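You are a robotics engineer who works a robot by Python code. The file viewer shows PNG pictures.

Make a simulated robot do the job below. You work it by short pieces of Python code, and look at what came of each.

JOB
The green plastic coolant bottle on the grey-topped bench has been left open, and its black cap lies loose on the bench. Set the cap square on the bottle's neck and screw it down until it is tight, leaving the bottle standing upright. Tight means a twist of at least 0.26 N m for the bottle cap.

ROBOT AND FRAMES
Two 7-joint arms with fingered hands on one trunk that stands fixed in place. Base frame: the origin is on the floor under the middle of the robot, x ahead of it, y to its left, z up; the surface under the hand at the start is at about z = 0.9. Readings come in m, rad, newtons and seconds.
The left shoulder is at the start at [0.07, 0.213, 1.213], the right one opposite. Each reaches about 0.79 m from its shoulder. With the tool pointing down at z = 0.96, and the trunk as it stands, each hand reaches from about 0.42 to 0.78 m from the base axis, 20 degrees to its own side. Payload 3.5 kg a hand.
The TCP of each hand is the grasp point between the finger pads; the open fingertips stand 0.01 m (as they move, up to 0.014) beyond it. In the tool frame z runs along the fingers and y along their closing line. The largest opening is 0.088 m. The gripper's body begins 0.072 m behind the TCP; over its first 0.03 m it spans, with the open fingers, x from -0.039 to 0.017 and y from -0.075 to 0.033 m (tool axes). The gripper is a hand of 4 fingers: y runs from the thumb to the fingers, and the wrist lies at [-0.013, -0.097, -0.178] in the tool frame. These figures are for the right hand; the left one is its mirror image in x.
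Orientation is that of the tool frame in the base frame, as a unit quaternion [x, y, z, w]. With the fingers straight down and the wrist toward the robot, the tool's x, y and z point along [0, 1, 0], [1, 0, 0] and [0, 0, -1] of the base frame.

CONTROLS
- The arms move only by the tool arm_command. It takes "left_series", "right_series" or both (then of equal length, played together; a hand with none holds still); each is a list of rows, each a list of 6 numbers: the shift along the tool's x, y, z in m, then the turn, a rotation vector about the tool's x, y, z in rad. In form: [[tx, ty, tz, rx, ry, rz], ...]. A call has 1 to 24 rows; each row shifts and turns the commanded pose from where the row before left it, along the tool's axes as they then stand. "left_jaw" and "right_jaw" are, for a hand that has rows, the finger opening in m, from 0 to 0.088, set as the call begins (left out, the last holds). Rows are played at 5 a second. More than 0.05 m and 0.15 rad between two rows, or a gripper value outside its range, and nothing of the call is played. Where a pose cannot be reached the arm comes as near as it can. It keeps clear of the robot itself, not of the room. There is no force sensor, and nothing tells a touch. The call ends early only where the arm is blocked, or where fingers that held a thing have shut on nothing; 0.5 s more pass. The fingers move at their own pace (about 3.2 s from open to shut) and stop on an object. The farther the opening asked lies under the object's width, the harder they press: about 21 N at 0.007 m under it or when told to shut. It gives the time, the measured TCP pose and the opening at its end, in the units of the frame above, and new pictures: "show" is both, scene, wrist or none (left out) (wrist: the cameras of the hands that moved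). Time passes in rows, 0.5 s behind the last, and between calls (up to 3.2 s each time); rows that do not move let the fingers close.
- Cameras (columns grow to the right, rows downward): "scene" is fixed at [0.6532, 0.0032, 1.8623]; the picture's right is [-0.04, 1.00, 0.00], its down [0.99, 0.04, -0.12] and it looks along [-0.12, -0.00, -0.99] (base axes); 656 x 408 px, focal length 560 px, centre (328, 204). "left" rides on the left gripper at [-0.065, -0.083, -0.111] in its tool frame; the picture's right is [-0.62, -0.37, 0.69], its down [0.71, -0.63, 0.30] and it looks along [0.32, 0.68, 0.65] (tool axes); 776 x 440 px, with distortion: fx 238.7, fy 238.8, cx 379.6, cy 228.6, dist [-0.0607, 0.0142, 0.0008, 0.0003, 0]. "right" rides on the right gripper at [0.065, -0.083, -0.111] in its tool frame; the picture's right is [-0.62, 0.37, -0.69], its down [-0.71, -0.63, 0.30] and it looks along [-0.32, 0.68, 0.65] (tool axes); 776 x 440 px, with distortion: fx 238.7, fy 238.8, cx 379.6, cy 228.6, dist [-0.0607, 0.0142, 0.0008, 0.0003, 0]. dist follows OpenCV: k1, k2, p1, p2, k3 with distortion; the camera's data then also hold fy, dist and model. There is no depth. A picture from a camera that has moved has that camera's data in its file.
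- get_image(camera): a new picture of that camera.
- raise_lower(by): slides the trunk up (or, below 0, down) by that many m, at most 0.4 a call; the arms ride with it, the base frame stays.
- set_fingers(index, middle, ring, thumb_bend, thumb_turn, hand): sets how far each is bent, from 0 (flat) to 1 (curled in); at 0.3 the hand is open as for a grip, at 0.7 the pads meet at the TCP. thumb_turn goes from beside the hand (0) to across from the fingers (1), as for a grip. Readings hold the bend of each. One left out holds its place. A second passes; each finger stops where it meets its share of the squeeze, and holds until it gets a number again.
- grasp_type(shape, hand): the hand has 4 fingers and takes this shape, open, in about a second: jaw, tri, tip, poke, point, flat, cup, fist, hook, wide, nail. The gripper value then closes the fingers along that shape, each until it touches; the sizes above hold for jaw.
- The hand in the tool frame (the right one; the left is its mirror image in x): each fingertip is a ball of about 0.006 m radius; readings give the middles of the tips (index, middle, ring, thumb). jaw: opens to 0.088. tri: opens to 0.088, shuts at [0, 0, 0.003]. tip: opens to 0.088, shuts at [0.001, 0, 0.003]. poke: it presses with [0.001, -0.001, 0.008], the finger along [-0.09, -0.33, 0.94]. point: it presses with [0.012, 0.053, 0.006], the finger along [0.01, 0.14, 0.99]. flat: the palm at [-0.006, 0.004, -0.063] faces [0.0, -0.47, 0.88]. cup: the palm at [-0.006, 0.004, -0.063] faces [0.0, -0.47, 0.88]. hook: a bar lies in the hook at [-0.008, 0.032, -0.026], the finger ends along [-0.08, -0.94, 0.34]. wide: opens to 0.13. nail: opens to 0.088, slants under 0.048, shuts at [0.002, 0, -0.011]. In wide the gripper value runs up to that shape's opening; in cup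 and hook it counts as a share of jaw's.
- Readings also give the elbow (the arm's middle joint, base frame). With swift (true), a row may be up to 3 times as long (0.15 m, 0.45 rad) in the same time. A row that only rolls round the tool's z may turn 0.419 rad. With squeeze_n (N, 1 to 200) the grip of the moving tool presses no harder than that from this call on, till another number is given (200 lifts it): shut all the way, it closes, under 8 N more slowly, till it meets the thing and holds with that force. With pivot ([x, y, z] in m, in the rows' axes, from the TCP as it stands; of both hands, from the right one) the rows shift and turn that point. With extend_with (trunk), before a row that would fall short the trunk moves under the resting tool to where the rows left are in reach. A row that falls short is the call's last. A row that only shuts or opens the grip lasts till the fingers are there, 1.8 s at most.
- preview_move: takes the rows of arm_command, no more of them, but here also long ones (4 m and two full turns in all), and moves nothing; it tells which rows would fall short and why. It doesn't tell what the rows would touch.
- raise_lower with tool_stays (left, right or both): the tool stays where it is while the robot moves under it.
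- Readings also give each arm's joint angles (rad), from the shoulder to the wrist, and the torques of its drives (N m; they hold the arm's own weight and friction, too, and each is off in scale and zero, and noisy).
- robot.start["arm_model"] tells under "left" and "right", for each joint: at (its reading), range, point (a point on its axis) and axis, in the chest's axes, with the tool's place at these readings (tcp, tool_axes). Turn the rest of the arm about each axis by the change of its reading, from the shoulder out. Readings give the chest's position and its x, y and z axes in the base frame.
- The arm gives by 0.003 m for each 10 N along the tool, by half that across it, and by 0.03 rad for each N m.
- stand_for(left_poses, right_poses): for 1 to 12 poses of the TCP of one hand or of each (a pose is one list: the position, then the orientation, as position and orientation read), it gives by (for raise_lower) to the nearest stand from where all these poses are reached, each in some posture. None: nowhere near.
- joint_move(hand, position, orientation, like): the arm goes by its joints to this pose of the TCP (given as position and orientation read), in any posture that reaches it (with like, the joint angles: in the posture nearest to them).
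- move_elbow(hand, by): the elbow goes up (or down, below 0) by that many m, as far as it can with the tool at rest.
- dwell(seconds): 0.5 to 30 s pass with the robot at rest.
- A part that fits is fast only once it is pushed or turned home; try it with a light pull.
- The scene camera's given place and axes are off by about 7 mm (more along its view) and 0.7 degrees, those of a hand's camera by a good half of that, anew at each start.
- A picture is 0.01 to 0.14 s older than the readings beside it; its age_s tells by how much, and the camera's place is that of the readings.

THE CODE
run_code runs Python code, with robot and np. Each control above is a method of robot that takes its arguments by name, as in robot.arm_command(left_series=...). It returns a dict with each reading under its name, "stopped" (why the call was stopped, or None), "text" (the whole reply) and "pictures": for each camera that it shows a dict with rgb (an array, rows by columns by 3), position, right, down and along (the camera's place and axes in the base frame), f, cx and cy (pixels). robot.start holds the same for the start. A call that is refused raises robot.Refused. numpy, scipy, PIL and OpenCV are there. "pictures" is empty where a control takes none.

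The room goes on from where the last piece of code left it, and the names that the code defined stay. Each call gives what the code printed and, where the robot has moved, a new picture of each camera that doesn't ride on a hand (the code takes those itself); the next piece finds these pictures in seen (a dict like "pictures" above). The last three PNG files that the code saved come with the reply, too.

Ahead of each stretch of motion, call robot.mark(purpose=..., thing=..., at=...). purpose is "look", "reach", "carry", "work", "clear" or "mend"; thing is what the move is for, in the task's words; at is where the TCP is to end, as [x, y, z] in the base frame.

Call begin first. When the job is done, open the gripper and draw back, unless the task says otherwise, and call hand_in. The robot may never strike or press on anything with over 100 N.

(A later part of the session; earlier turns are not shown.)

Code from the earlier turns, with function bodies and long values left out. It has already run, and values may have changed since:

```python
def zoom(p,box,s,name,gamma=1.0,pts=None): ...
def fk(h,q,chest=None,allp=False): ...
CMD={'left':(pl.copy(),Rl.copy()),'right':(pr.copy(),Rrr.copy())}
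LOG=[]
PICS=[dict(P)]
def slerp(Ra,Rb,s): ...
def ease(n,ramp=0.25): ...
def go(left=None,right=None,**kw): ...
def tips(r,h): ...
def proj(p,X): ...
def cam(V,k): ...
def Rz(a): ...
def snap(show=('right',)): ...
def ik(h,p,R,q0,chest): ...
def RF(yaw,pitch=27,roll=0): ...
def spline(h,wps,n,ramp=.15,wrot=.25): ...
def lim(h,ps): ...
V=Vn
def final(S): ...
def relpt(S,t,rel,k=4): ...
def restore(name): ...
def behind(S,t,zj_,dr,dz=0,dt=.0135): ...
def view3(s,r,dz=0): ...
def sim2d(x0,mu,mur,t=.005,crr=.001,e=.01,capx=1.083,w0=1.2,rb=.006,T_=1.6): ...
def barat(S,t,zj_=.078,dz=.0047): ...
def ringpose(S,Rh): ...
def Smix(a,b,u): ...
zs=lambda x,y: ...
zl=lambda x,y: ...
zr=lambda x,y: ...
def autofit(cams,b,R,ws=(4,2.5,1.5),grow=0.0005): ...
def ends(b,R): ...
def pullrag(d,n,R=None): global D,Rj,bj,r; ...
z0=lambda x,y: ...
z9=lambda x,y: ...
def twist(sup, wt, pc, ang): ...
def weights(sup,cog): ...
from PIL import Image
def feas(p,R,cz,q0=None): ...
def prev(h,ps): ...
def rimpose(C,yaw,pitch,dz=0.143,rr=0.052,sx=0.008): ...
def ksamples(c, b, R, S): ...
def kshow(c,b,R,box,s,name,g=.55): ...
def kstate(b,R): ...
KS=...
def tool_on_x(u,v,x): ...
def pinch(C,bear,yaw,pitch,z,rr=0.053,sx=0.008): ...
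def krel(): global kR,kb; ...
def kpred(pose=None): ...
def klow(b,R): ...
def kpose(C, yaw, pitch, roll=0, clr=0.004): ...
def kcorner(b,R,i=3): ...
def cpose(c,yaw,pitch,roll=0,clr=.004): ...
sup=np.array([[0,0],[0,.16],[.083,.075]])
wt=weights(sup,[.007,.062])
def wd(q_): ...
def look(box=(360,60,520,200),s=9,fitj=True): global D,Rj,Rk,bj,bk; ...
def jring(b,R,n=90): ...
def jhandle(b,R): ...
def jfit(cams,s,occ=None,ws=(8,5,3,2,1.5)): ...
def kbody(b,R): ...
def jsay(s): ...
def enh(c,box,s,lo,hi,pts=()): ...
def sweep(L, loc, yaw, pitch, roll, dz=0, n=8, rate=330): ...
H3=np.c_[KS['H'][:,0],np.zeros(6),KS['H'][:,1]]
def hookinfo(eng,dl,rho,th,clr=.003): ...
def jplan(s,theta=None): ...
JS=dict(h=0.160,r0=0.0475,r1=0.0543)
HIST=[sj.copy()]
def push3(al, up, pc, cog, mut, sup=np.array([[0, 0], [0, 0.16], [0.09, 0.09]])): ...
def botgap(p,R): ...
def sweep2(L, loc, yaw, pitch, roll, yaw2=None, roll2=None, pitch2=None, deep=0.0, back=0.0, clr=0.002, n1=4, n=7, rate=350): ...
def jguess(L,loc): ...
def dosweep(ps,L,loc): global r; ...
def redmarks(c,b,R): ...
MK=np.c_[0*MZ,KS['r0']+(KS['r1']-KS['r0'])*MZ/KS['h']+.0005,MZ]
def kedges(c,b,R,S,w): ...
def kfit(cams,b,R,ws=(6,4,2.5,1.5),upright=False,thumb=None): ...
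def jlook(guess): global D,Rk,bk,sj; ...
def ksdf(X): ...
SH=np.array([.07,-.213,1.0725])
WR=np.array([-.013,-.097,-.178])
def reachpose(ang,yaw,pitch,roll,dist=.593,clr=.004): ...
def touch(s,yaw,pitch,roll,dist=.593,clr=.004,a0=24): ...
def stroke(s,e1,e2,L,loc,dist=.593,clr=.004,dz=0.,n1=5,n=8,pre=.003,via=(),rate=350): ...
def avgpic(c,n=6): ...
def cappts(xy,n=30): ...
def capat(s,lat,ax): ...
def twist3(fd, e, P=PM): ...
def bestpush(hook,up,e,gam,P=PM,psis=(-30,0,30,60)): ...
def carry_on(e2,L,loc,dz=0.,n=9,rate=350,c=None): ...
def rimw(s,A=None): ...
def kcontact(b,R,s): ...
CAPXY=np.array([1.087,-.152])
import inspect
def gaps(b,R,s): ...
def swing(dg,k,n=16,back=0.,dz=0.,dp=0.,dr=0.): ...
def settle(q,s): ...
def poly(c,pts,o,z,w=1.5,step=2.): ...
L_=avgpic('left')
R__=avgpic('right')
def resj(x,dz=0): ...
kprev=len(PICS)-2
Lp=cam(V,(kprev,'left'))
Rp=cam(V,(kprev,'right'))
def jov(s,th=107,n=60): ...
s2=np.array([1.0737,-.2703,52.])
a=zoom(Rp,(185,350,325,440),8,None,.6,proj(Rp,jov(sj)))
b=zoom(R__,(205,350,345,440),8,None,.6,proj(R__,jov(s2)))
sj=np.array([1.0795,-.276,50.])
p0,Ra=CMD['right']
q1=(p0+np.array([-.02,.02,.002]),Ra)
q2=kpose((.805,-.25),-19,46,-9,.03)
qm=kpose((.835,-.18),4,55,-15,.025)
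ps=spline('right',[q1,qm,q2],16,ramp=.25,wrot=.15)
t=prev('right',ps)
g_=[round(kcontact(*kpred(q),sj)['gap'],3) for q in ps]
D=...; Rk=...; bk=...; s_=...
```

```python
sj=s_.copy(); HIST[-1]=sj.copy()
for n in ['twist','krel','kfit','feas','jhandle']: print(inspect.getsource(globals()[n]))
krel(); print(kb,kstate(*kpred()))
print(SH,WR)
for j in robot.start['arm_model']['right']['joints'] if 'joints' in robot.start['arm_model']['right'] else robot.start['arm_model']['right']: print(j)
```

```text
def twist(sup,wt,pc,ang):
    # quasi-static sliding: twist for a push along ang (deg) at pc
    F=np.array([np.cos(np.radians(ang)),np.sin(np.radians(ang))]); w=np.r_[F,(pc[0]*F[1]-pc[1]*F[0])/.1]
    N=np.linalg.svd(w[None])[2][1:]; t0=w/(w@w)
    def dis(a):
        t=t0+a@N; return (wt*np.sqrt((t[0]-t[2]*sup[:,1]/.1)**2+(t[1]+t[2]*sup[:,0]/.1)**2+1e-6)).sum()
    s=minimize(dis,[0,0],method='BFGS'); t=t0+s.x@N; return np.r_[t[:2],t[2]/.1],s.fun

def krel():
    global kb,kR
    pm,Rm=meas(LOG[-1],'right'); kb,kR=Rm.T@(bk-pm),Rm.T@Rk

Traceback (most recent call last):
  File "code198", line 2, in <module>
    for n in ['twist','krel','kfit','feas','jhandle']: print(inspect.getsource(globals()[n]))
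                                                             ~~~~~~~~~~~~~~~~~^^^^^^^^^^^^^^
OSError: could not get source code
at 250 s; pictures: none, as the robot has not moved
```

```python
krel(); print(kb,kstate(*kpred())); print(SH,WR)
print(robot.start['arm_model']['right'])
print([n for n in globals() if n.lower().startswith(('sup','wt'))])
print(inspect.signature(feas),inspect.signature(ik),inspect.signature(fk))
import linecache
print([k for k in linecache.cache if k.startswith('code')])
```

```text
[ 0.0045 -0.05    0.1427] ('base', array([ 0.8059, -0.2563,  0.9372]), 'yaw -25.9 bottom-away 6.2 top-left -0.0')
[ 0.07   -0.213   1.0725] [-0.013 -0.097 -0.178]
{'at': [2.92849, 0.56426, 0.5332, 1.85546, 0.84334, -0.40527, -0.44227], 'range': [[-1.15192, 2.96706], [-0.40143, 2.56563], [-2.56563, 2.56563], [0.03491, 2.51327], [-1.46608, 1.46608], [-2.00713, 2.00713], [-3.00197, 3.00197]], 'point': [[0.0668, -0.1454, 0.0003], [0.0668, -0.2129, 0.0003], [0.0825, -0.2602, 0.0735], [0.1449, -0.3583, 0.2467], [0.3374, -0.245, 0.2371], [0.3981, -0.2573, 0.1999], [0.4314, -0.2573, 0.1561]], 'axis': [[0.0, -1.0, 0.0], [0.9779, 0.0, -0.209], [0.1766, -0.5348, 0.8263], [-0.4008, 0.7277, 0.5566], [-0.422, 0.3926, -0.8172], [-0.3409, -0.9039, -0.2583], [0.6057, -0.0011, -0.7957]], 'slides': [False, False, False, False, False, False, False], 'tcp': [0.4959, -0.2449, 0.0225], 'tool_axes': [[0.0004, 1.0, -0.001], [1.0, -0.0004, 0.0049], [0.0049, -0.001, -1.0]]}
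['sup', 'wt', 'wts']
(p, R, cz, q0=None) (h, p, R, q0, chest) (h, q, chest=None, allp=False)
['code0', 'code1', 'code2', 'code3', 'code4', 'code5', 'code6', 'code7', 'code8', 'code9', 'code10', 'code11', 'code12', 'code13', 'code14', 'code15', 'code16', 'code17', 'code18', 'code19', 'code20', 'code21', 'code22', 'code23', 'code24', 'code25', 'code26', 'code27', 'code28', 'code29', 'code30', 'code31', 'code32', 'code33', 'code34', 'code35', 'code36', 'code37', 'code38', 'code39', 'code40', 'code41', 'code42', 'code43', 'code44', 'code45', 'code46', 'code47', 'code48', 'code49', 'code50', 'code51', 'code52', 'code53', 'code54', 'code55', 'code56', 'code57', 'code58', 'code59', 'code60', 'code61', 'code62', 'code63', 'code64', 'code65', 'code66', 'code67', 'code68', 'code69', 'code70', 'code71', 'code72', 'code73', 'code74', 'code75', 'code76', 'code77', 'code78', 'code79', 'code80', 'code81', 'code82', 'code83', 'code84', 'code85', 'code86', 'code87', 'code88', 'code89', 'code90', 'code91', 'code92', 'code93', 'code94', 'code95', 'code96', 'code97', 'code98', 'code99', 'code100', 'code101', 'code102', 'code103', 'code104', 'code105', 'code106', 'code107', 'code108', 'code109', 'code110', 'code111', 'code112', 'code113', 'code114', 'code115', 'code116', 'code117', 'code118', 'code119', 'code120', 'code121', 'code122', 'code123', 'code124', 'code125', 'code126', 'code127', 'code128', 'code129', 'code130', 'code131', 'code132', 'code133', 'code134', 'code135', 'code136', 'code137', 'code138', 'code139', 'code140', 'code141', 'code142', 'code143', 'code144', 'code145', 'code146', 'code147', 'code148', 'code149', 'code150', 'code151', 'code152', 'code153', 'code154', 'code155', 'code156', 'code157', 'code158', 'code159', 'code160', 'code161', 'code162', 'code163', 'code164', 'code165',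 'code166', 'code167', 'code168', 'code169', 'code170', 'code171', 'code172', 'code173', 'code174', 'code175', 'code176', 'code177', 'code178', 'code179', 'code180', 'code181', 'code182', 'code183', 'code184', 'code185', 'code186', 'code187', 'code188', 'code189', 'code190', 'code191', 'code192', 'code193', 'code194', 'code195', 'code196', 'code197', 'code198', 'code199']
at 250 s; pictures: none, as the robot has not moved
```

```python
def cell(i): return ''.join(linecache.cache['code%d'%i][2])
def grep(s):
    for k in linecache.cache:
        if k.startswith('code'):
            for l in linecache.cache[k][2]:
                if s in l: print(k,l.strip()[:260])
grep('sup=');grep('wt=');print(sup,wt)
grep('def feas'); print(jhandle(np.zeros(3),np.eye(3)).round(4)[::5])
```

```text
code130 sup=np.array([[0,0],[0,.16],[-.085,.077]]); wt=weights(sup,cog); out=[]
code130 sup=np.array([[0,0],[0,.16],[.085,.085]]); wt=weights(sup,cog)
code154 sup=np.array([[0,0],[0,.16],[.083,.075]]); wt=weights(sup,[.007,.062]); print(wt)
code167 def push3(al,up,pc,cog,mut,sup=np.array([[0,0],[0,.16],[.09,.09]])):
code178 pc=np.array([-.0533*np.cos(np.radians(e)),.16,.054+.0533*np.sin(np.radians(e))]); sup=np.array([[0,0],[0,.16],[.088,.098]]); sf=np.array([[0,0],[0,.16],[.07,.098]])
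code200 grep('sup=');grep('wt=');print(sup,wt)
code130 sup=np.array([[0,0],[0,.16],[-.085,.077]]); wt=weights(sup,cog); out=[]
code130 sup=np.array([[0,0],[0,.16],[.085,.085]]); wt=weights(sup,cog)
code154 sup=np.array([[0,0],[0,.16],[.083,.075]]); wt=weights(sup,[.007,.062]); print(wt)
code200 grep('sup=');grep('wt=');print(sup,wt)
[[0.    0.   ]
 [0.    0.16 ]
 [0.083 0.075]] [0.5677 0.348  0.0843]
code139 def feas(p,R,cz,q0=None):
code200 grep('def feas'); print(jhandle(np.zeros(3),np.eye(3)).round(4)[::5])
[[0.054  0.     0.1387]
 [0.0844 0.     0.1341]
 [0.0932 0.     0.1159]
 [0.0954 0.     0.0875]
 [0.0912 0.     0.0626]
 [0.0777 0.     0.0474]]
at 250 s; pictures: none, as the robot has not moved
```

```python
HJ=H3+[0,0,.001]
def segpts(H,step=.001): return np.vstack([np.linspace(H[i],H[i+1],int(np.linalg.norm(H[i+1]-H[i])/step),endpoint=False) for i in range(5)])
KH=segpts(H3)
_a=np.radians(np.arange(0,360,3.)); KB=np.vstack([np.c_[(KS['r0']+(KS['r1']-KS['r0'])*z/KS['h'])*np.c_[np.cos(_a),np.sin(_a)],np.full(len(_a),z)] for z in np.arange(0,.07,.005)])
def jnear(X):
    rho=np.hypot(X[:,0],X[:,1]); a=np.array([JS['r0']-.001,.001]); e=np.array([JS['r1']-JS['r0'],.158]); t=np.clip(((rho-a[0])*e[0]+(X[:,2]-a[1])*e[1])/(e@e),0,1); r_=a[0]+t*e[0]
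    return np.c_[X[:,:2]*(r_/rho)[:,None],a[1]+t*e[1]]
def hnear(X):
    best=None
    for i in range(5):
        e=HJ[i+1]-HJ[i]; Q=HJ[i]+np.clip((X-HJ[i])@e/(e@e),0,1)[:,None]*e; d=np.linalg.norm(X-Q,axis=1)
        if best is None: best,bd=Q,d
        else: m=d<bd; best[m]=Q[m]; bd[m]=d[m]
    return best
def contacts(b,R,s,th=110,full=True):
    bj,Rj=jplan(s,th); out={}
    for nm,P_,rad,fn in [('hw',KH,.0065,jnear),('bw',KB,.001,jnear),('hh',KH,.011,hnear),('bh',KB,.0055,hnear)][:4 if full else 1]:
        X=(b+P_@R.T-bj)@Rj; Q=fn(X); d=np.linalg.norm(X-Q,axis=1); j=d.argmin(); n=Rj@(Q[j]-X[j])/d[j]; pt=bj+Rj@Q[j]; l=Rz(-s[2])@(pt-bj)
        out[nm]=dict(gap=d[j]-rad,pt=pt,n=n,k=P_[j],loc=l,dir=np.degrees(np.arcsin(-n[0]/np.hypot(*n[:2]))),up=np.degrees(np.arcsin(n[2])))
    return out
def csay(o): return {k:('gap %.1f dir %.0f up %.0f ax %.3f lat %.3f k %s'%(v['gap']*1e3,v['dir'],v['up'],v['loc'][1],v['loc'][0],v['k'].round(3)) if v['gap']<.004 else round(v['gap']*1e3,1)) for k,v in o.items()}
def wdz(q,cz=None):
    w=q[0]+q[1]@WR; d=w[:2]-SH[:2]; ang=np.arctan2(d[1],d[0]); t=-(q[1]@WR)[:2]; dl=np.arctan2(t[1],t[0])-ang
    return np.hypot(np.linalg.norm(d),0 if cz is None else w[2]-cz)+.0625*(1-np.cos(dl))
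def rpose(ang,yaw,pitch,roll,dist,clr):
    R=RF(yaw,pitch,roll); p=np.zeros(3); p[2]=clr-klow(*kpred((p,R))); t=-(R@WR)[:2]; h=dist-.0625*(1-np.cos(np.arctan2(t[1],t[0])-np.radians(ang)))
    p[:2]=SH[:2]+h*np.array([np.cos(np.radians(ang)),np.sin(np.radians(ang))])+t; return p,R
def touch2(s,yaw,pitch,roll,dist=.593,clr=.004,a0=32,sg=-1,th=110):
    a=a0
    for it in range(80):
        g=contacts(*kpred(rpose(a,yaw,pitch,roll,dist,clr)),s,th,False)['hw']['gap']
        if g<.0003 or abs(a-a0)>45: break
        a+=sg*np.degrees(g/.62)
    q=rpose(a,yaw,pitch,roll,dist,clr); return a,q,contacts(*kpred(q),s,th)
res=[]
for yaw in (5,0,-5,-10,-15,-20):
    for pitch in (38,42,46,50,55,60,66):
        for roll in (-20,-9,2):
            a,q,o=touch2(sj,yaw,pitch,roll); h=o['hw']
            if h['loc'][0]>0: res.append((h['dir'],yaw,pitch,roll,a,q,o))
res.sort(key=lambda x:-x[0])
for x in res[:25]: print(x[1:4],round(x[4],1),csay(x[6]),kstate(*kpred(x[5]))[2],round(botgap(*x[5])[0],3))
```

```text
(5, 66, -20) 4.4 {'hw': 'gap 0.2 dir 44 up -32 ax 0.138 lat 0.044 k [0.05 0.   0.04]', 'bw': 'gap -1.0 dir -45 up 46 ax 0.132 lat 0.036 k [ 0.047 -0.015  0.045]', 'hh': np.float64(39.1), 'bh': np.float64(8.7)} yaw 6.0 bottom-away 25.7 top-left 10.4 0.152
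(0, 66, -20) 7.5 {'hw': 'gap 0.2 dir 44 up -32 ax 0.141 lat 0.045 k [0.05 0.   0.04]', 'bw': 'gap -1.0 dir 44 up -33 ax 0.135 lat 0.044 k [ 0.049 -0.008  0.035]', 'hh': np.float64(39.1), 'bh': np.float64(9.2)} yaw 1.0 bottom-away 25.7 top-left 10.4 0.127
(-5, 66, -20) 11.3 {'hw': 'gap 0.2 dir 44 up -31 ax 0.154 lat 0.045 k [0.05 0.   0.04]', 'bw': 'gap -0.9 dir 51 up -69 ax 0.155 lat 0.019 k [ 0.041 -0.03   0.06 ]', 'hh': np.float64(41.1), 'bh': np.float64(9.2)} yaw -4.0 bottom-away 25.7 top-left 10.4 0.093
(5, 66, -9) 3.9 {'hw': 'gap 0.2 dir 44 up -31 ax 0.139 lat 0.045 k [0.05 0.   0.04]', 'bw': 'gap -1.0 dir -42 up -7 ax 0.121 lat 0.051 k [ 0.046 -0.012  0.   ]', 'hh': np.float64(37.9), 'bh': np.float64(12.3)} yaw 0.7 bottom-away 25.8 top-left -1.9 0.15
(0, 66, -9) 6.9 {'hw': 'gap 0.2 dir 44 up -31 ax 0.141 lat 0.045 k [0.05 0.   0.04]', 'bw': 'gap -0.9 dir -42 up 3 ax 0.128 lat 0.052 k [ 0.048 -0.008  0.01 ]', 'hh': np.float64(37.9), 'bh': np.float64(12.0)} yaw -4.3 bottom-away 25.8 top-left -1.9 0.135
(5, 66, 2) 3.4 {'hw': 'gap 0.1 dir 44 up -31 ax 0.139 lat 0.045 k [0.05 0.   0.04]', 'bw': 'gap -1.0 dir 43 up -27 ax 0.134 lat 0.046 k [ 0.049 -0.008  0.035]', 'hh': np.float64(37.7), 'bh': np.float64(11.3)} yaw -4.5 bottom-away 23.7 top-left -13.9 0.152
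(0, 66, 2) 6.3 {'hw': 'gap 0.2 dir 44 up -31 ax 0.140 lat 0.045 k [0.05 0.   0.04]', 'bw': 'gap -0.9 dir 42 up -6 ax 0.130 lat 0.052 k [ 0.047 -0.01   0.015]', 'hh': np.float64(37.7), 'bh': np.float64(10.8)} yaw -9.5 bottom-away 23.7 top-left -13.9 0.138
(-5, 66, -9) 10.6 {'hw': 'gap 0.2 dir 44 up -30 ax 0.152 lat 0.046 k [0.05 0.   0.04]', 'bw': 'gap -1.0 dir -58 up 76 ax 0.154 lat 0.012 k [ 0.039 -0.032  0.07 ]', 'hh': np.float64(39.5), 'bh': np.float64(6.9)} yaw -9.3 bottom-away 25.8 top-left -1.9 0.099
(-5, 66, 2) 9.9 {'hw': 'gap 0.2 dir 44 up -30 ax 0.150 lat 0.046 k [0.05 0.   0.04]', 'bw': 'gap -1.0 dir 47 up -55 ax 0.149 lat 0.030 k [ 0.048 -0.016  0.06 ]', 'hh': np.float64(38.8), 'bh': 'gap 3.4 dir 24 up -52 ax 0.139 lat 0.051 k [ 0.044 -0.019  0.   ]'} yaw -14.5 bottom-away 23.7 top-left -13.9 0.104
(5, 60, -20) 6.7 {'hw': 'gap 0.2 dir 43 up -24 ax 0.150 lat 0.048 k [0.05 0.   0.04]', 'bw': 'gap -1.0 dir 43 up -24 ax 0.144 lat 0.048 k [ 0.049 -0.008  0.035]', 'hh': np.float64(33.5), 'bh': 'gap 2.7 dir 58 up -70 ax 0.138 lat 0.056 k [0.048 0.003 0.   ]'} yaw 4.0 bottom-away 20.2 top-left 10.4 0.134
(0, 60, -20) 10.1 {'hw': 'gap 0.2 dir 43 up -24 ax 0.158 lat 0.049 k [0.05 0.   0.04]', 'bw': 'gap -1.0 dir 42 up 8 ax 0.143 lat 0.052 k [ 0.048 -0.005  0.005]', 'hh': np.float64(36.0), 'bh': 'gap 1.7 dir -88 up -83 ax 0.139 lat 0.051 k [ 0.047 -0.007  0.   ]'} yaw -1.0 bottom-away 20.2 top-left 10.4 0.102
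(5, 60, 2) 4.3 {'hw': 'gap 0.1 dir 43 up -22 ax 0.150 lat 0.049 k [0.05 0.   0.04]', 'bw': 'gap -0.9 dir -48 up 59 ax 0.143 lat 0.027 k [ 0.046 -0.021  0.07 ]', 'hh': np.float64(32.0), 'bh': 'gap -4.8 dir 75 up -56 ax 0.139 lat 0.053 k [ 0.045 -0.017  0.   ]'} yaw -3.9 bottom-away 18.1 top-left -12.9 0.143
(0, 60, 2) 7.2 {'hw': 'gap 0.2 dir 43 up -22 ax 0.152 lat 0.049 k [0.05 0.   0.04]', 'bw': 'gap -0.9 dir -43 up 23 ax 0.148 lat 0.048 k [ 0.049 -0.008  0.04 ]', 'hh': np.float64(32.4), 'bh': 'gap -4.3 dir -38 up -12 ax 0.139 lat 0.053 k [ 0.045 -0.017  0.   ]'} yaw -8.9 bottom-away 18.1 top-left -12.9 0.129
(5, 60, -9) 5.5 {'hw': 'gap 0.2 dir 43 up -22 ax 0.150 lat 0.049 k [0.05 0.   0.04]', 'bw': 'gap -1.0 dir 47 up -57 ax 0.145 lat 0.029 k [ 0.045 -0.023  0.065]', 'hh': np.float64(31.8), 'bh': 'gap -0.6 dir 71 up -53 ax 0.139 lat 0.054 k [ 0.047 -0.01   0.   ]'} yaw -0.1 bottom-away 19.9 top-left -1.3 0.137
(0, 60, -9) 8.7 {'hw': 'gap 0.2 dir 43 up -22 ax 0.155 lat 0.049 k [0.05 0.   0.04]', 'bw': 'gap -1.0 dir 46 up -49 ax 0.152 lat 0.035 k [ 0.047 -0.018  0.06 ]', 'hh': np.float64(33.2), 'bh': 'gap -2.9 dir -28 up -58 ax 0.139 lat 0.051 k [ 0.045 -0.015  0.   ]'} yaw -5.1 bottom-away 19.9 top-left -1.3 0.119
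(-5, 46, 2) 11.2 {'hw': 'gap 0.1 dir 16 up -13 ax 0.158 lat 0.052 k [0.08  0.    0.047]', 'bw': np.float64(23.8), 'hh': np.float64(28.8), 'bh': np.float64(42.1)} yaw -13.0 bottom-away 4.7 top-left -10.8 0.108
(-5, 60, 2) 10.7 {'hw': 'gap 0.1 dir 15 up -21 ax 0.158 lat 0.049 k [0.05 0.   0.04]', 'bw': 'gap -1.0 dir 42 up -7 ax 0.156 lat 0.053 k [ 0.048 -0.008  0.025]', 'hh': np.float64(35.9), 'bh': np.float64(4.9)} yaw -13.9 bottom-away 18.1 top-left -12.9 0.096
(-10, 50, 2) 14.3 {'hw': 'gap 0.1 dir 11 up -20 ax 0.158 lat 0.049 k [0.083 0.    0.048]', 'bw': np.float64(25.7), 'hh': np.float64(35.9), 'bh': np.float64(43.8)} yaw -18.2 bottom-away 8.5 top-left -11.4 0.076
(5, 55, 2) 5.1 {'hw': 'gap 0.2 dir 10 up -14 ax 0.158 lat 0.051 k [0.05 0.   0.04]', 'bw': 'gap -0.9 dir -43 up 27 ax 0.158 lat 0.048 k [ 0.049 -0.008  0.05 ]', 'hh': np.float64(30.9), 'bh': np.float64(8.0)} yaw -3.5 bottom-away 13.3 top-left -12.1 0.135
(0, 46, 2) 8.2 {'hw': 'gap 0.2 dir 9 up -10 ax 0.159 lat 0.052 k [0.072 0.    0.045]', 'bw': np.float64(15.4), 'hh': np.float64(27.2), 'bh': np.float64(34.1)} yaw -8.0 bottom-away 4.7 top-left -10.8 0.121
(0, 50, 2) 8.1 {'hw': 'gap 0.3 dir 9 up -13 ax 0.158 lat 0.052 k [0.062 0.    0.043]', 'bw': np.float64(4.4), 'hh': np.float64(29.5), 'bh': np.float64(22.7)} yaw -8.2 bottom-away 8.5 top-left -11.4 0.121
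(-5, 50, 2) 11.0 {'hw': 'gap 0.1 dir 9 up -15 ax 0.158 lat 0.051 k [0.069 0.    0.044]', 'bw': np.float64(12.0), 'hh': np.float64(31.5), 'bh': np.float64(30.1)} yaw -13.2 bottom-away 8.5 top-left -11.4 0.107
(-5, 55, 2) 10.8 {'hw': 'gap 0.1 dir 8 up -18 ax 0.158 lat 0.050 k [0.058 0.    0.042]', 'bw': 'gap -0.2 dir -57 up -31 ax 0.160 lat 0.046 k [ 0.044 -0.019  0.   ]', 'hh': np.float64(33.9), 'bh': np.float64(16.5)} yaw -13.5 bottom-away 13.3 top-left -12.1 0.1
(5, 55, -9) 6.9 {'hw': 'gap 0.1 dir 8 up -14 ax 0.158 lat 0.052 k [0.05 0.   0.04]', 'bw': 'gap -0.8 dir 45 up -46 ax 0.157 lat 0.037 k [ 0.047 -0.018  0.065]', 'hh': np.float64(30.5), 'bh': np.float64(4.5)} yaw -0.7 bottom-away 15.0 top-left -0.8 0.125
(0, 42, 2) 8.4 {'hw': 'gap 0.2 dir 7 up -8 ax 0.159 lat 0.053 k [0.083 0.    0.048]', 'bw': np.float64(27.6), 'hh': np.float64(25.1), 'bh': np.float64(46.4)} yaw -7.8 bottom-away 0.8 top-left -10.2 0.122
at 250 s; pictures: none, as the robot has not moved
```

```python
res=[]
for yaw in (0,-4,-8,-12,-16,-20):
    for pitch in (42,46,50,54,58,62,66):
        for roll in (-20,-9,2):
            a,q,o=touch2(sj,yaw,pitch,roll); h=o['hw']
            if h['loc'][0]>0 and min(o['bw']['gap'],o['bh']['gap'])>.003 and h['k'][0]<.0845: res.append((h['dir'],yaw,pitch,roll,a,q,o))
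res.sort(key=lambda x:-x[0])
for x in res[:25]: print(x[1:4],round(x[4],1),csay(x[6]),kstate(*kpred(x[5]))[2],round(botgap(*x[5])[0],3),(x[5][0]+x[5][1]@WR).round(3))
```

```text
(-8, 50, 2) 12.9 {'hw': 'gap 0.1 dir 14 up -18 ax 0.158 lat 0.050 k [0.077 0.    0.046]', 'bw': np.float64(19.5), 'hh': np.float64(33.8), 'bh': np.float64(37.5)} yaw -16.2 bottom-away 8.5 top-left -11.4 0.09 [ 0.645 -0.081  1.087]
(-12, 54, 2) 15.4 {'hw': 'gap 0.2 dir 11 up -26 ax 0.158 lat 0.047 k [0.081 0.    0.047]', 'bw': np.float64(21.4), 'hh': np.float64(41.4), 'bh': np.float64(38.6)} yaw -20.4 bottom-away 12.4 top-left -11.9 0.058 [ 0.637 -0.057  1.07 ]
(0, 46, 2) 8.2 {'hw': 'gap 0.2 dir 9 up -10 ax 0.159 lat 0.052 k [0.072 0.    0.045]', 'bw': np.float64(15.4), 'hh': np.float64(27.2), 'bh': np.float64(34.1)} yaw -8.0 bottom-away 4.7 top-left -10.8 0.121 [ 0.657 -0.128  1.104]
(0, 50, 2) 8.1 {'hw': 'gap 0.3 dir 9 up -13 ax 0.158 lat 0.052 k [0.062 0.    0.043]', 'bw': np.float64(4.4), 'hh': np.float64(29.5), 'bh': np.float64(22.7)} yaw -8.2 bottom-away 8.5 top-left -11.4 0.121 [ 0.657 -0.13   1.087]
(-4, 50, 2) 10.4 {'hw': 'gap 0.1 dir 8 up -14 ax 0.158 lat 0.051 k [0.067 0.    0.044]', 'bw': np.float64(10.0), 'hh': np.float64(30.9), 'bh': np.float64(28.2)} yaw -12.2 bottom-away 8.5 top-left -11.4 0.11 [ 0.652 -0.106  1.087]
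(0, 42, 2) 8.4 {'hw': 'gap 0.2 dir 7 up -8 ax 0.159 lat 0.053 k [0.083 0.    0.048]', 'bw': np.float64(27.6), 'hh': np.float64(25.1), 'bh': np.float64(46.4)} yaw -7.8 bottom-away 0.8 top-left -10.2 0.122 [ 0.657 -0.127  1.12 ]
(-4, 46, 2) 10.6 {'hw': 'gap 0.1 dir 7 up -12 ax 0.158 lat 0.052 k [0.077 0.    0.046]', 'bw': np.float64(21.6), 'hh': np.float64(28.3), 'bh': np.float64(40.0)} yaw -12.0 bottom-away 4.7 top-left -10.8 0.11 [ 0.652 -0.105  1.104]
(-8, 54, 2) 12.7 {'hw': 'gap 0.2 dir 6 up -20 ax 0.158 lat 0.049 k [0.067 0.    0.044]', 'bw': np.float64(8.6), 'hh': np.float64(36.2), 'bh': np.float64(26.0)} yaw -16.4 bottom-away 12.4 top-left -11.9 0.084 [ 0.646 -0.083  1.07 ]
(0, 50, -9) 10.3 {'hw': 'gap 0.2 dir 5 up -13 ax 0.158 lat 0.052 k [0.066 0.    0.044]', 'bw': np.float64(4.7), 'hh': np.float64(30.1), 'bh': np.float64(24.1)} yaw -6.4 bottom-away 10.1 top-left -0.3 0.106 [ 0.653 -0.107  1.085]
(0, 46, -9) 10.9 {'hw': 'gap 0.1 dir 4 up -10 ax 0.159 lat 0.052 k [0.077 0.    0.046]', 'bw': np.float64(15.4), 'hh': np.float64(27.3), 'bh': np.float64(37.2)} yaw -6.9 bottom-away 6.2 top-left 0.2 0.102 [ 0.651 -0.101  1.1  ]
(-8, 54, -9) 14.6 {'hw': 'gap 0.1 dir 4 up -22 ax 0.158 lat 0.048 k [0.075 0.    0.046]', 'bw': np.float64(13.2), 'hh': np.float64(39.0), 'bh': np.float64(30.4)} yaw -13.9 bottom-away 14.0 top-left -0.7 0.065 [ 0.64  -0.065  1.069]
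(-8, 58, -9) 14.0 {'hw': 'gap 0.1 dir 3 up -24 ax 0.158 lat 0.047 k [0.065 0.    0.043]', 'bw': 'gap 3.1 dir -89 up -16 ax 0.160 lat 0.049 k [ 0.048 -0.005  0.   ]', 'hh': np.float64(40.1), 'bh': np.float64(18.0)} yaw -13.3 bottom-away 18.0 top-left -1.1 0.068 [ 0.642 -0.071  1.052]
(-12, 58, 2) 15.2 {'hw': 'gap 0.3 dir 2 up -27 ax 0.158 lat 0.045 k [0.072 0.    0.045]', 'bw': np.float64(11.5), 'hh': np.float64(43.6), 'bh': np.float64(27.5)} yaw -20.7 bottom-away 16.2 top-left -12.6 0.054 [ 0.637 -0.059  1.052]
(-4, 50, -9) 12.7 {'hw': 'gap 0.3 dir 1 up -15 ax 0.158 lat 0.051 k [0.074 0.    0.045]', 'bw': np.float64(13.2), 'hh': np.float64(32.8), 'bh': np.float64(32.8)} yaw -10.4 bottom-away 10.1 top-left -0.3 0.091 [ 0.646 -0.083  1.085]
(-16, 62, 2) 17.5 {'hw': 'gap 0.3 dir -0 up -39 ax 0.158 lat 0.037 k [0.081 0.    0.047]', 'bw': np.float64(17.8), 'hh': np.float64(53.3), 'bh': np.float64(33.1)} yaw -25.1 bottom-away 20.0 top-left -13.2 0.029 [ 0.628 -0.037  1.034]
(0, 46, -20) 13.3 {'hw': 'gap 0.1 dir -0 up -16 ax 0.158 lat 0.050 k [0.082 0.    0.047]', 'bw': np.float64(20.4), 'hh': np.float64(34.1), 'bh': np.float64(40.4)} yaw -5.6 bottom-away 7.2 top-left 11.2 0.087 [ 0.645 -0.078  1.1  ]
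(-12, 62, 2) 15.0 {'hw': 'gap 0.2 dir -1 up -29 ax 0.158 lat 0.044 k [0.065 0.    0.043]', 'bw': 'gap 3.4 dir -62 up -5 ax 0.159 lat 0.051 k [ 0.047 -0.007  0.   ]', 'hh': np.float64(45.2), 'bh': np.float64(18.8)} yaw -21.1 bottom-away 20.0 top-left -13.2 0.05 [ 0.638 -0.061  1.034]
(-12, 62, -9) 15.8 {'hw': 'gap 0.1 dir -2 up -31 ax 0.158 lat 0.042 k [0.069 0.    0.044]', 'bw': np.float64(6.3), 'hh': np.float64(47.0), 'bh': np.float64(20.8)} yaw -16.8 bottom-away 21.9 top-left -1.5 0.048 [ 0.635 -0.053  1.034]
(-4, 50, -20) 14.7 {'hw': 'gap 0.2 dir -3 up -20 ax 0.158 lat 0.048 k [0.08  0.    0.047]', 'bw': np.float64(19.1), 'hh': np.float64(38.9), 'bh': np.float64(36.6)} yaw -8.3 bottom-away 10.9 top-left 10.8 0.072 [ 0.64  -0.064  1.084]
(-4, 54, -20) 13.8 {'hw': 'gap 0.2 dir -4 up -21 ax 0.158 lat 0.048 k [0.068 0.    0.044]', 'bw': np.float64(7.2), 'hh': np.float64(39.2), 'bh': np.float64(21.9)} yaw -7.0 bottom-away 14.6 top-left 10.6 0.076 [ 0.643 -0.072  1.068]
(-12, 58, -9) 16.4 {'hw': 'gap 0.1 dir -4 up -29 ax 0.158 lat 0.043 k [0.078 0.    0.046]', 'bw': np.float64(16.0), 'hh': np.float64(46.6), 'bh': np.float64(31.2)} yaw -17.3 bottom-away 18.0 top-left -1.1 0.043 [ 0.633 -0.047  1.052]
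(0, 50, -20) 12.4 {'hw': 'gap 0.1 dir -7 up -16 ax 0.158 lat 0.050 k [0.069 0.    0.044]', 'bw': np.float64(8.6), 'hh': np.float64(35.1), 'bh': np.float64(25.3)} yaw -4.3 bottom-away 10.9 top-left 10.8 0.093 [ 0.648 -0.086  1.084]
(-8, 54, -20) 16.1 {'hw': 'gap 0.1 dir -7 up -25 ax 0.158 lat 0.045 k [0.08  0.    0.047]', 'bw': np.float64(19.4), 'hh': np.float64(44.4), 'bh': np.float64(34.8)} yaw -11.0 bottom-away 14.6 top-left 10.6 0.055 [ 0.635 -0.05   1.068]
(-16, 66, 2) 17.1 {'hw': 'gap 0.1 dir -8 up -39 ax 0.157 lat 0.034 k [0.074 0.    0.045]', 'bw': np.float64(10.5), 'hh': np.float64(54.7), 'bh': np.float64(26.4)} yaw -25.5 bottom-away 23.7 top-left -13.9 0.031 [ 0.629 -0.041  1.015]
(-12, 58, -20) 17.4 {'hw': 'gap 0.1 dir -9 up -32 ax 0.158 lat 0.039 k [0.082 0.    0.047]', 'bw': np.float64(21.6), 'hh': np.float64(51.1), 'bh': np.float64(35.6)} yaw -13.7 bottom-away 18.3 top-left 10.4 0.034 [ 0.629 -0.038  1.051]
at 250 s; pictures: none, as the robot has not moved
```

```python
def simpush(s,poses,mu=.2,cog=(.007,.065),sub=4,th=112,hy=.08,log=False):
    s=s.copy(); sp=np.array([[0,0],[0,.16],[.083,hy]]); w_=weights(sp,cog); out=[]
    for i in range(1,len(poses)):
        for u in np.arange(sub)/sub:
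            qa=[(poses[i-1][0]*(1-v)+poses[i][0]*v,slerp(poses[i-1][1],poses[i][1],v)) for v in (u,u+1/sub)]
            (b0,Ra),(b1,Rb)=kpred(qa[0]),kpred(qa[1])
            O=contacts(b0,Ra,s,th); nm=min(O,key=lambda k:O[k]['gap']); o=O[nm]
            x=Ra.T@(o['pt']-b0); v=b1+Rb@x-o['pt']; need=v@o['n']-o['gap']
            if need<=0: continue
            G=Rz(-s[2]); n=(G@o['n'])[:2]; cn=np.linalg.norm(n); n/=cn; t_=np.array([-n[1],n[0]]); vt=(G@v)[:2]@t_; vn=(v@o['n'])/cn; pc=o['loc'][:2]; a0=np.degrees(np.arctan2(n[1],n[0])); fa=np.degrees(np.arctan(mu/cn))
            def resp(a):
                t,_=twist(sp,w_,pc,a0+a); vc=t[:2]+t[2]*np.array([-pc[1],pc[0]]); return t/(vc@n),(vc@t_)/(vc@n)
            (ta,ra),(tb,rb)=resp(-fa),resp(fa); lam=np.clip((vt/max(vn,1e-9)-ra)/(rb-ra),0,1); t=(ta*(1-lam)+tb*lam)*need/cn
            s[:2]+=(Rz(s[2]+np.degrees(t[2])/2)@np.r_[t[:2],0])[:2]; s[2]+=np.degrees(t[2])
        if log: print(i,jsum(s),csay(contacts(*kpred(poses[i]),s,th)))
    return s
def jsum(s):
    b,R=jplan(s); return 's %s mid %s minx %.4f'%(s.round(4),(b+R[:,2]*.08)[:2].round(4),jring(b,R)[:,0].min())
def touchk(s,yaw,pitch,roll,k,clr=.004,th=112,**kw):
    d=.593
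    for it in range(5):
        a,q,o=touch2(s,yaw,pitch,roll,d,clr,th=th,**kw); e=o['hw']['k'][0]-k
        if abs(e)<.0007: break
        d+=e
    return q,o,d
def push(s,e1,e2,k,L,loc,rate=330,pre=.003,n=8,clr=.004,th=112):
    q,o,d=touchk(s,*e1,k,clr,th); off=-pre*np.r_[o['hw']['n'][:2],0]; c=o['hw']['pt']+off; q=(q[0]+off,q[1]); tp=q[1].T@(c-q[0]); pts=[c]; out=[q]
    for i in range(4):
        b_=np.radians(s[2]+rate*L*(i+.5)/4+loc); pts.append(pts[-1]+np.array([np.cos(b_)*L,np.sin(b_)*L,0])/4)
    pts=np.array(pts)
    for u in ease(n,.25):
        R=RF(*(np.array(e1)+(np.array(e2)-e1)*u)); p=np.array([np.interp(u*4,range(5),pts[:,j]) for j in range(3)])-R@tp; p[2]+=clr-klow(*kpred((p,R))); out.append((p,R))
    return out
print(jsum(sj))
for loc in (-195,-202,-209):
    ps=push(sj,(-1,48,-3),(-10,46,-3),.068,.04,loc); print(loc,[round(wdz(q),3) for q in ps])
    for mu,cog in [(.2,(.007,.065)),(.1,(.007,.075)),(.3,(.012,.06))]:
        s_=simpush(sj,ps,mu,cog); print('  ',mu,cog,jsum(s_),csay(contacts(*kpred(ps[-1]),s_)))
```

```text
s [ 1.0742 -0.27   50.4542] mid [ 1.0126 -0.2191] minx 0.9163
-195 [np.float64(0.596), np.float64(0.595), np.float64(0.593), np.float64(0.591), np.float64(0.589), np.float64(0.587), np.float64(0.586), np.float64(0.586), np.float64(0.586)]
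   0.2 (0.007, 0.065) s [ 1.075  -0.271  63.3281] mid [ 1.0035 -0.2351] minx 0.9076 {'hw': 'gap 0.0 dir 15 up -8 ax 0.159 lat 0.053 k [0.069 0.    0.044]', 'bw': np.float64(16.4), 'hh': np.float64(23.3), 'bh': np.float64(32.6)}
   0.1 (0.007, 0.075) s [ 1.0749 -0.271  63.3317] mid [ 1.0035 -0.2351] minx 0.9076 {'hw': 'gap 0.0 dir 15 up -8 ax 0.159 lat 0.053 k [0.069 0.    0.044]', 'bw': np.float64(16.4), 'hh': np.float64(23.3), 'bh': np.float64(32.5)}
   0.3 (0.012, 0.06) s [ 1.0759 -0.272  63.073 ] mid [ 1.0046 -0.2357] minx 0.9086 {'hw': 'gap 0.0 dir 19 up -9 ax 0.159 lat 0.053 k [0.071 0.    0.045]', 'bw': np.float64(17.8), 'hh': np.float64(23.8), 'bh': np.float64(34.0)}
-202 [np.float64(0.596), np.float64(0.595), np.float64(0.593), np.float64(0.59), np.float64(0.588), np.float64(0.586), np.float64(0.585), np.float64(0.584), np.float64(0.584)]
   0.2 (0.007, 0.065) s [ 1.0743 -0.27   62.5169] mid [ 1.0033 -0.2331] minx 0.9073 {'hw': 'gap 0.0 dir 12 up -10 ax 0.159 lat 0.053 k [0.073 0.    0.045]', 'bw': np.float64(20.3), 'hh': np.float64(24.6), 'bh': np.float64(36.7)}
   0.1 (0.007, 0.075) s [ 1.0743 -0.27   62.515 ] mid [ 1.0033 -0.2331] minx 0.9073 {'hw': 'gap 0.0 dir 12 up -10 ax 0.159 lat 0.053 k [0.073 0.    0.045]', 'bw': np.float64(20.3), 'hh': np.float64(24.6), 'bh': np.float64(36.7)}
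   0.3 (0.012, 0.06) s [ 1.0743 -0.27   62.5079] mid [ 1.0034 -0.2331] minx 0.9073 {'hw': 'gap 0.0 dir 12 up -10 ax 0.159 lat 0.053 k [0.073 0.    0.045]', 'bw': np.float64(20.4), 'hh': np.float64(24.6), 'bh': np.float64(36.7)}
-209 [np.float64(0.596), np.float64(0.595), np.float64(0.593), np.float64(0.59), np.float64(0.587), np.float64(0.585), np.float64(0.584), np.float64(0.583), np.float64(0.583)]
   0.2 (0.007, 0.065) s [ 1.0742 -0.27   61.1897] mid [ 1.0042 -0.2315] minx 0.9079 {'hw': 'gap 0.0 dir 15 up -12 ax 0.159 lat 0.052 k [0.079 0.    0.047]', 'bw': np.float64(25.4), 'hh': np.float64(26.4), 'bh': np.float64(42.0)}
   0.1 (0.007, 0.075) s [ 1.0743 -0.27   61.188 ] mid [ 1.0042 -0.2315] minx 0.9079 {'hw': 'gap 0.0 dir 15 up -12 ax 0.159 lat 0.052 k [0.079 0.    0.047]', 'bw': np.float64(25.4), 'hh': np.float64(26.4), 'bh': np.float64(42.0)}
   0.3 (0.012, 0.06) s [ 1.0742 -0.27   61.19  ] mid [ 1.0042 -0.2315] minx 0.9079 {'hw': 'gap 0.0 dir 15 up -12 ax 0.159 lat 0.052 k [0.079 0.    0.047]', 'bw': np.float64(25.4), 'hh': np.float64(26.4), 'bh': np.float64(42.0)}
at 250 s; pictures: none, as the robot has not moved
```

```python
q,o,d=touchk(sj,0,50,-4,.070,.005); print(d,csay(o),kstate(*kpred(q)))
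qB=(q[0]+[0,.011,0],q[1]); qA=(q[0]+[-.045,.008,.004],q[1]); qm=kpose((.82,-.17),-4,48,-6,.025)
ps=spline('right',[qm,qA,qB],16,ramp=.25,wrot=.15)
t=prev('right',ps); print(lim('right',ps),t,wd(qB))
g_=[round(min(v['gap'] for v in contacts(*kpred(q_),sj).values()),3) for q_ in ps]; print(g_,[round(klow(*kpred(q_)),3) for q_ in ps],min(botgap(*q_)[0] for q_ in ps))
print([kpred(q_)[0][:2].round(3) for q_ in ps])
```

```text
0.5869514275682146 {'hw': 'gap 0.3 dir 4 up -15 ax 0.158 lat 0.051 k [0.07  0.    0.044]', 'bw': np.float64(9.8), 'hh': np.float64(33.6), 'bh': np.float64(28.6)} ('base', array([ 0.9245, -0.1113,  0.9156]), 'yaw -7.2 bottom-away 9.5 top-left -5.3')
(np.float64(0.018), np.float64(0.069)) every row is in reach
 0.5886
[np.float64(0.072), np.float64(0.068), np.float64(0.06), np.float64(0.04), np.float64(0.027), np.float64(0.027), np.float64(0.03), np.float64(0.031), np.float64(0.031), np.float64(0.028), np.float64(0.023), np.float64(0.016), np.float64(0.011), np.float64(0.011), np.float64(0.011), np.float64(0.011)] [np.float64(0.031), np.float64(0.031), np.float64(0.03), np.float64(0.029), np.float64(0.027), np.float64(0.025), np.float64(0.023), np.float64(0.019), np.float64(0.015), np.float64(0.012), np.float64(0.009), np.float64(0.007), np.float64(0.006), np.float64(0.005), np.float64(0.005), np.float64(0.005)] 0.067
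[array([ 0.806, -0.254]), array([ 0.807, -0.245]), array([ 0.81, -0.23]), array([ 0.814, -0.21 ]), array([ 0.817, -0.189]), array([ 0.82 , -0.171]), array([ 0.825, -0.154]), array([ 0.835, -0.137]), array([ 0.849, -0.122]), array([ 0.864, -0.11 ]), array([ 0.878, -0.104]), array([ 0.892, -0.102]), array([ 0.905, -0.101]), array([ 0.916, -0.1  ]), array([ 0.922, -0.1  ]), array([ 0.924, -0.1  ])]
at 250 s; pictures: scene
```

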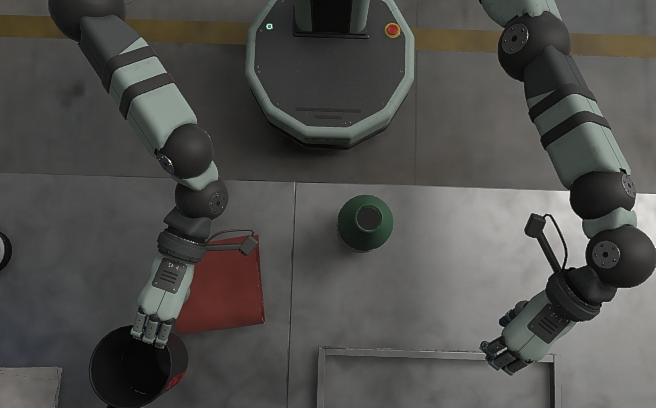

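```python
robot.mark(purpose='mend',thing='clear jug, to fetch the black cap',at=ps[-1][0].tolist())
r=go(right=ps)
def klook(box=(400,60,540,200),z=9,th=110,rb=None):
    global D,bk,Rk
    D=snap(())
    bk,Rk,e_,n_=kfit([D['right'],D['scene'],D['left']],*kpred(),ws=(12,8,6,4,3,2.5),thumb=tips(LOG[-1],'right')[3]); print(kstate(bk,Rk),'pred',kstate(*kpred()),e_,n_,'clr',round(klow(bk,Rk),4))
    print(csay(contacts(bk,Rk,sj,th)))
    P_=np.vstack([jov(sj,th),kbody(bk,Rk)[::3],bk+KH[::6]@Rk.T,bk+MK@Rk.T])
    zoom(D['left'],box,z,'l.png',.55,proj(D['left'],P_))
    if rb: zoom(D['right'],rb,4,'r.png',.55,proj(D['right'],P_))
klook(rb=(160,180,440,440))
```

```text
t 254.2 stopped None chest [0.0058, 0.0006, 1.0737]
right [ 0.8483 -0.0933  1.0456] err mm [ 1.   2.4 -0. ] rot [ 0.0008  0.0003 -0.0026] w 0.0061 bend [0.63, 0.7, 0.66, 0.72, 1.0]
   tips [[0.0068, 0.0135, 0.0035], [-0.0079, 0.0068, 0.003], [-0.0227, 0.0116, -0.001], [0.0013, -0.0029, 0.0017]]
   q [1.759, -0.014, 0.955, 0.466, 0.216, 0.335, -0.937] tau [21.17, 1.68, 2.96, -4.73, -1.95, 1.37, 0.06]
('base', array([ 0.9235, -0.0963,  0.9155]), 'yaw -4.2 bottom-away 8.4 top-left -3.8') pred ('base', array([ 0.9254, -0.098 ,  0.9156]), 'yaw -7.4 bottom-away 9.4 top-left -5.4') 0.42 [40, 0, 73] clr 0.0063
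{'hw': np.float64(18.9), 'bw': np.float64(18.1), 'hh': np.float64(42.3), 'bh': np.float64(36.3)}
at 254 s; pictures: scene, l.png, r.png
```

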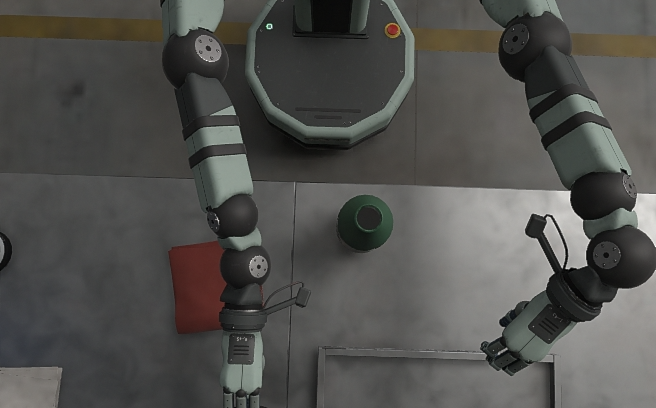

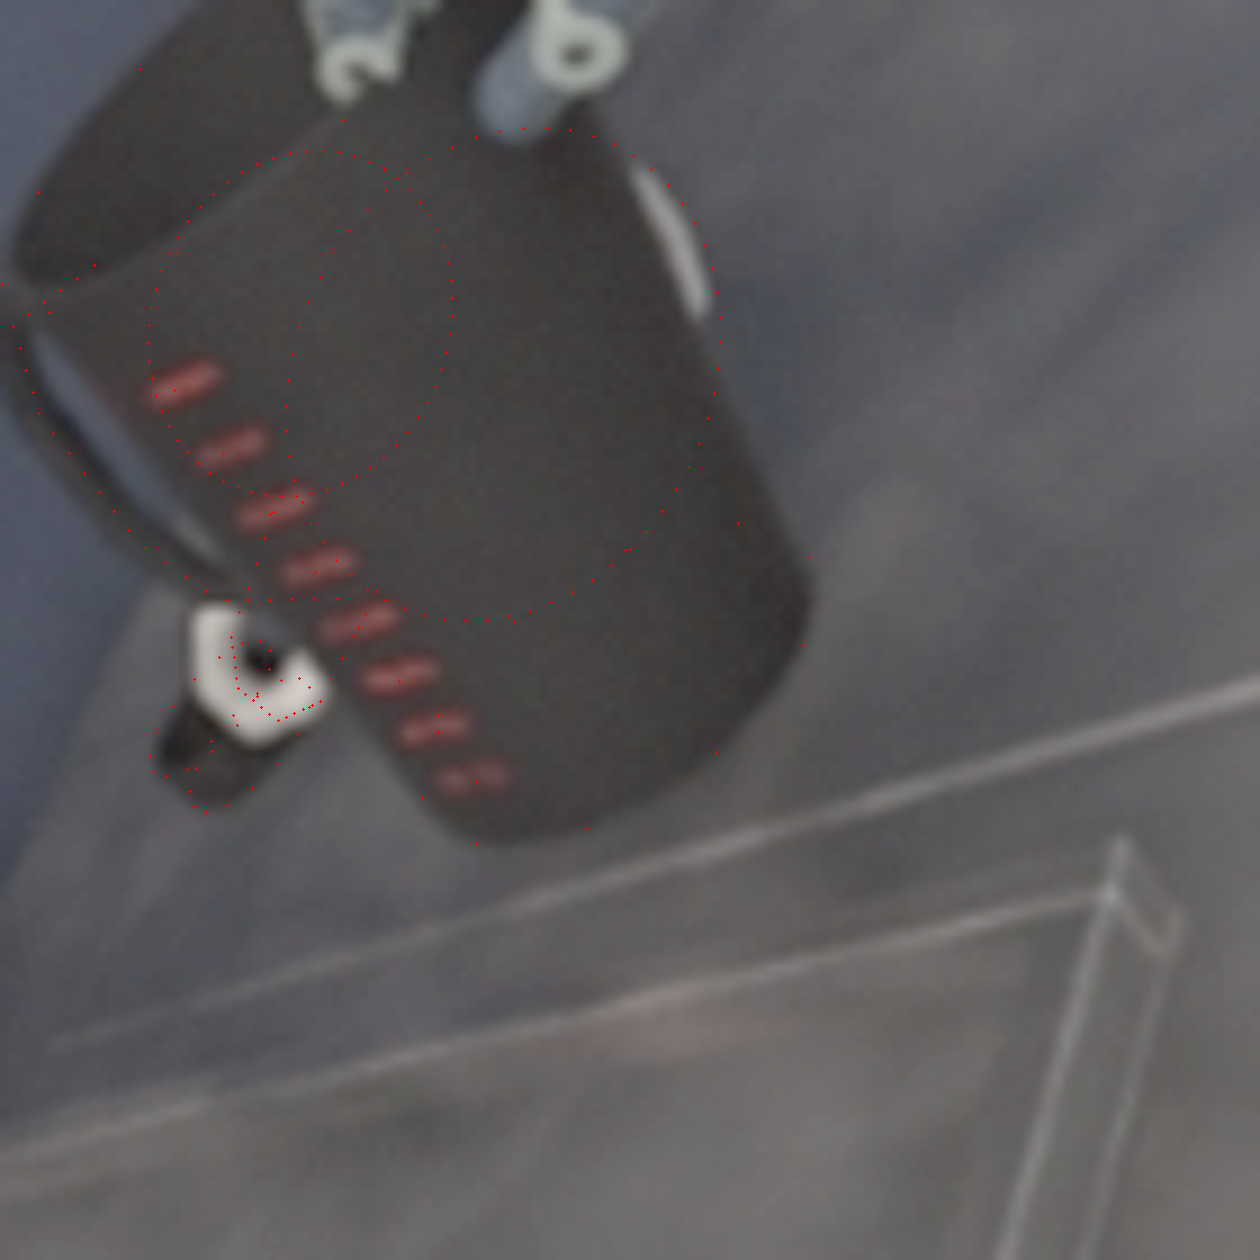

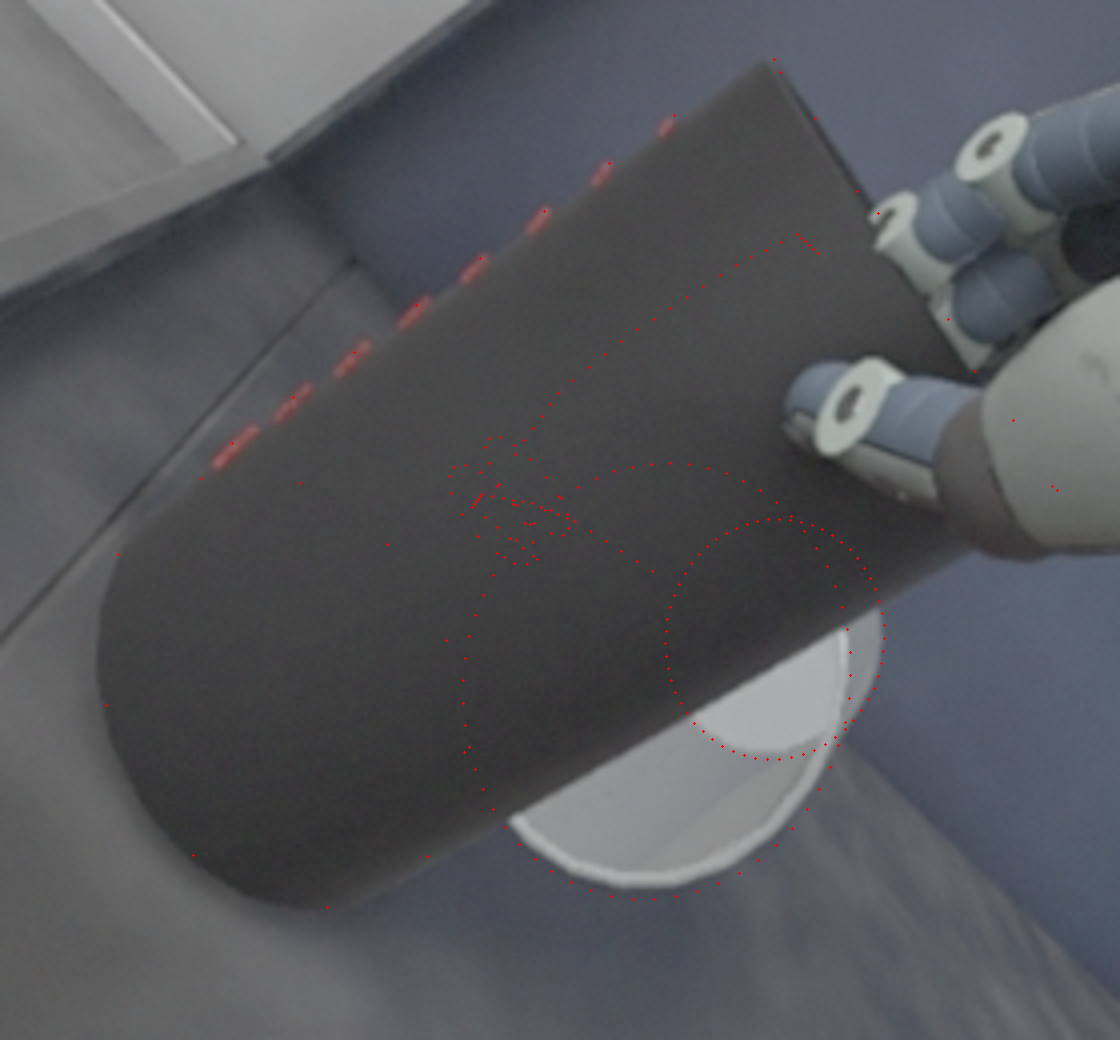

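```python
krel(); sj=np.array([1.0765,-.2712,50.2])
ps=push(sj,(-1,50,-3),(-11,47,-3),.069,.058,-198,n=10,clr=.005)
ps=[((CMD['right'][0]*2+ps[0][0])/3,slerp(CMD['right'][1],ps[0][1],.33)),((CMD['right'][0]+ps[0][0]*2)/3,slerp(CMD['right'][1],ps[0][1],.67))]+ps[1:]
t=prev('right',ps); print(lim('right',ps),t,[round(wdz(q),3) for q in ps],min(botgap(*q_)[0] for q_ in ps))
s_=simpush(sj,ps); print(jsum(s_),csay(contacts(*kpred(ps[-1]),s_)))
if 'every' in t and s_[2]>62:
    robot.mark(purpose='mend',thing='clear jug, to fetch the black cap',at=ps[-1][0].tolist())
    r=go(right=ps); sj=s_; klook((400,40,540,180),rb=(160,180,440,440),th=118)
```

```text
(np.float64(0.005), np.float64(0.024)) every row is in reach
 [np.float64(0.59), np.float64(0.591), np.float64(0.591), np.float64(0.588), np.float64(0.584), np.float64(0.581), np.float64(0.578), np.float64(0.575), np.float64(0.573), np.float64(0.571), np.float64(0.57), np.float64(0.569)] 0.095
s [ 1.0772 -0.2722 69.0163] mid [ 1.0026 -0.2436] minx 0.9084 {'hw': 'gap 0.0 dir 13 up -10 ax 0.159 lat 0.053 k [0.072 0.    0.045]', 'bw': np.float64(19.4), 'hh': np.float64(24.2), 'bh': np.float64(35.4)}
t 257.5 stopped None chest [0.0057, 0.0005, 1.0737]
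right [ 0.8197 -0.1253  1.0455] err mm [ 1.2 -0.3 -0.8] rot [ 0.0052 -0.0006  0.0016] w 0.0061 bend [0.63, 0.7, 0.66, 0.72, 1.0]
   tips [[0.0073, 0.0136, 0.0017], [-0.0079, 0.0068, 0.003], [-0.0227, 0.0116, -0.001], [0.0013, -0.0029, 0.0017]]
   q [1.869, 0.084, 1.028, 0.763, 0.489, 0.599, -0.798] tau [20.63, 1.72, 4.1, -4.24, -1.62, 1.42, 0.06]
('base', array([ 0.8865, -0.1392,  0.9107]), 'yaw -15.0 bottom-away 6.0 top-left -4.3') pred ('base', array([ 0.8867, -0.1384,  0.9116]), 'yaw -15.3 bottom-away 5.3 top-left -4.8') 0.51 [38, 15, 56] clr 0.0029
{'hw': 'gap 0.2 dir 11 up -8 ax 0.159 lat 0.053 k [0.071 0.    0.045]', 'bw': np.float64(18.4), 'hh': np.float64(30.3), 'bh': np.float64(34.0)}
at 258 s; pictures: scene, l.png, r.png
```

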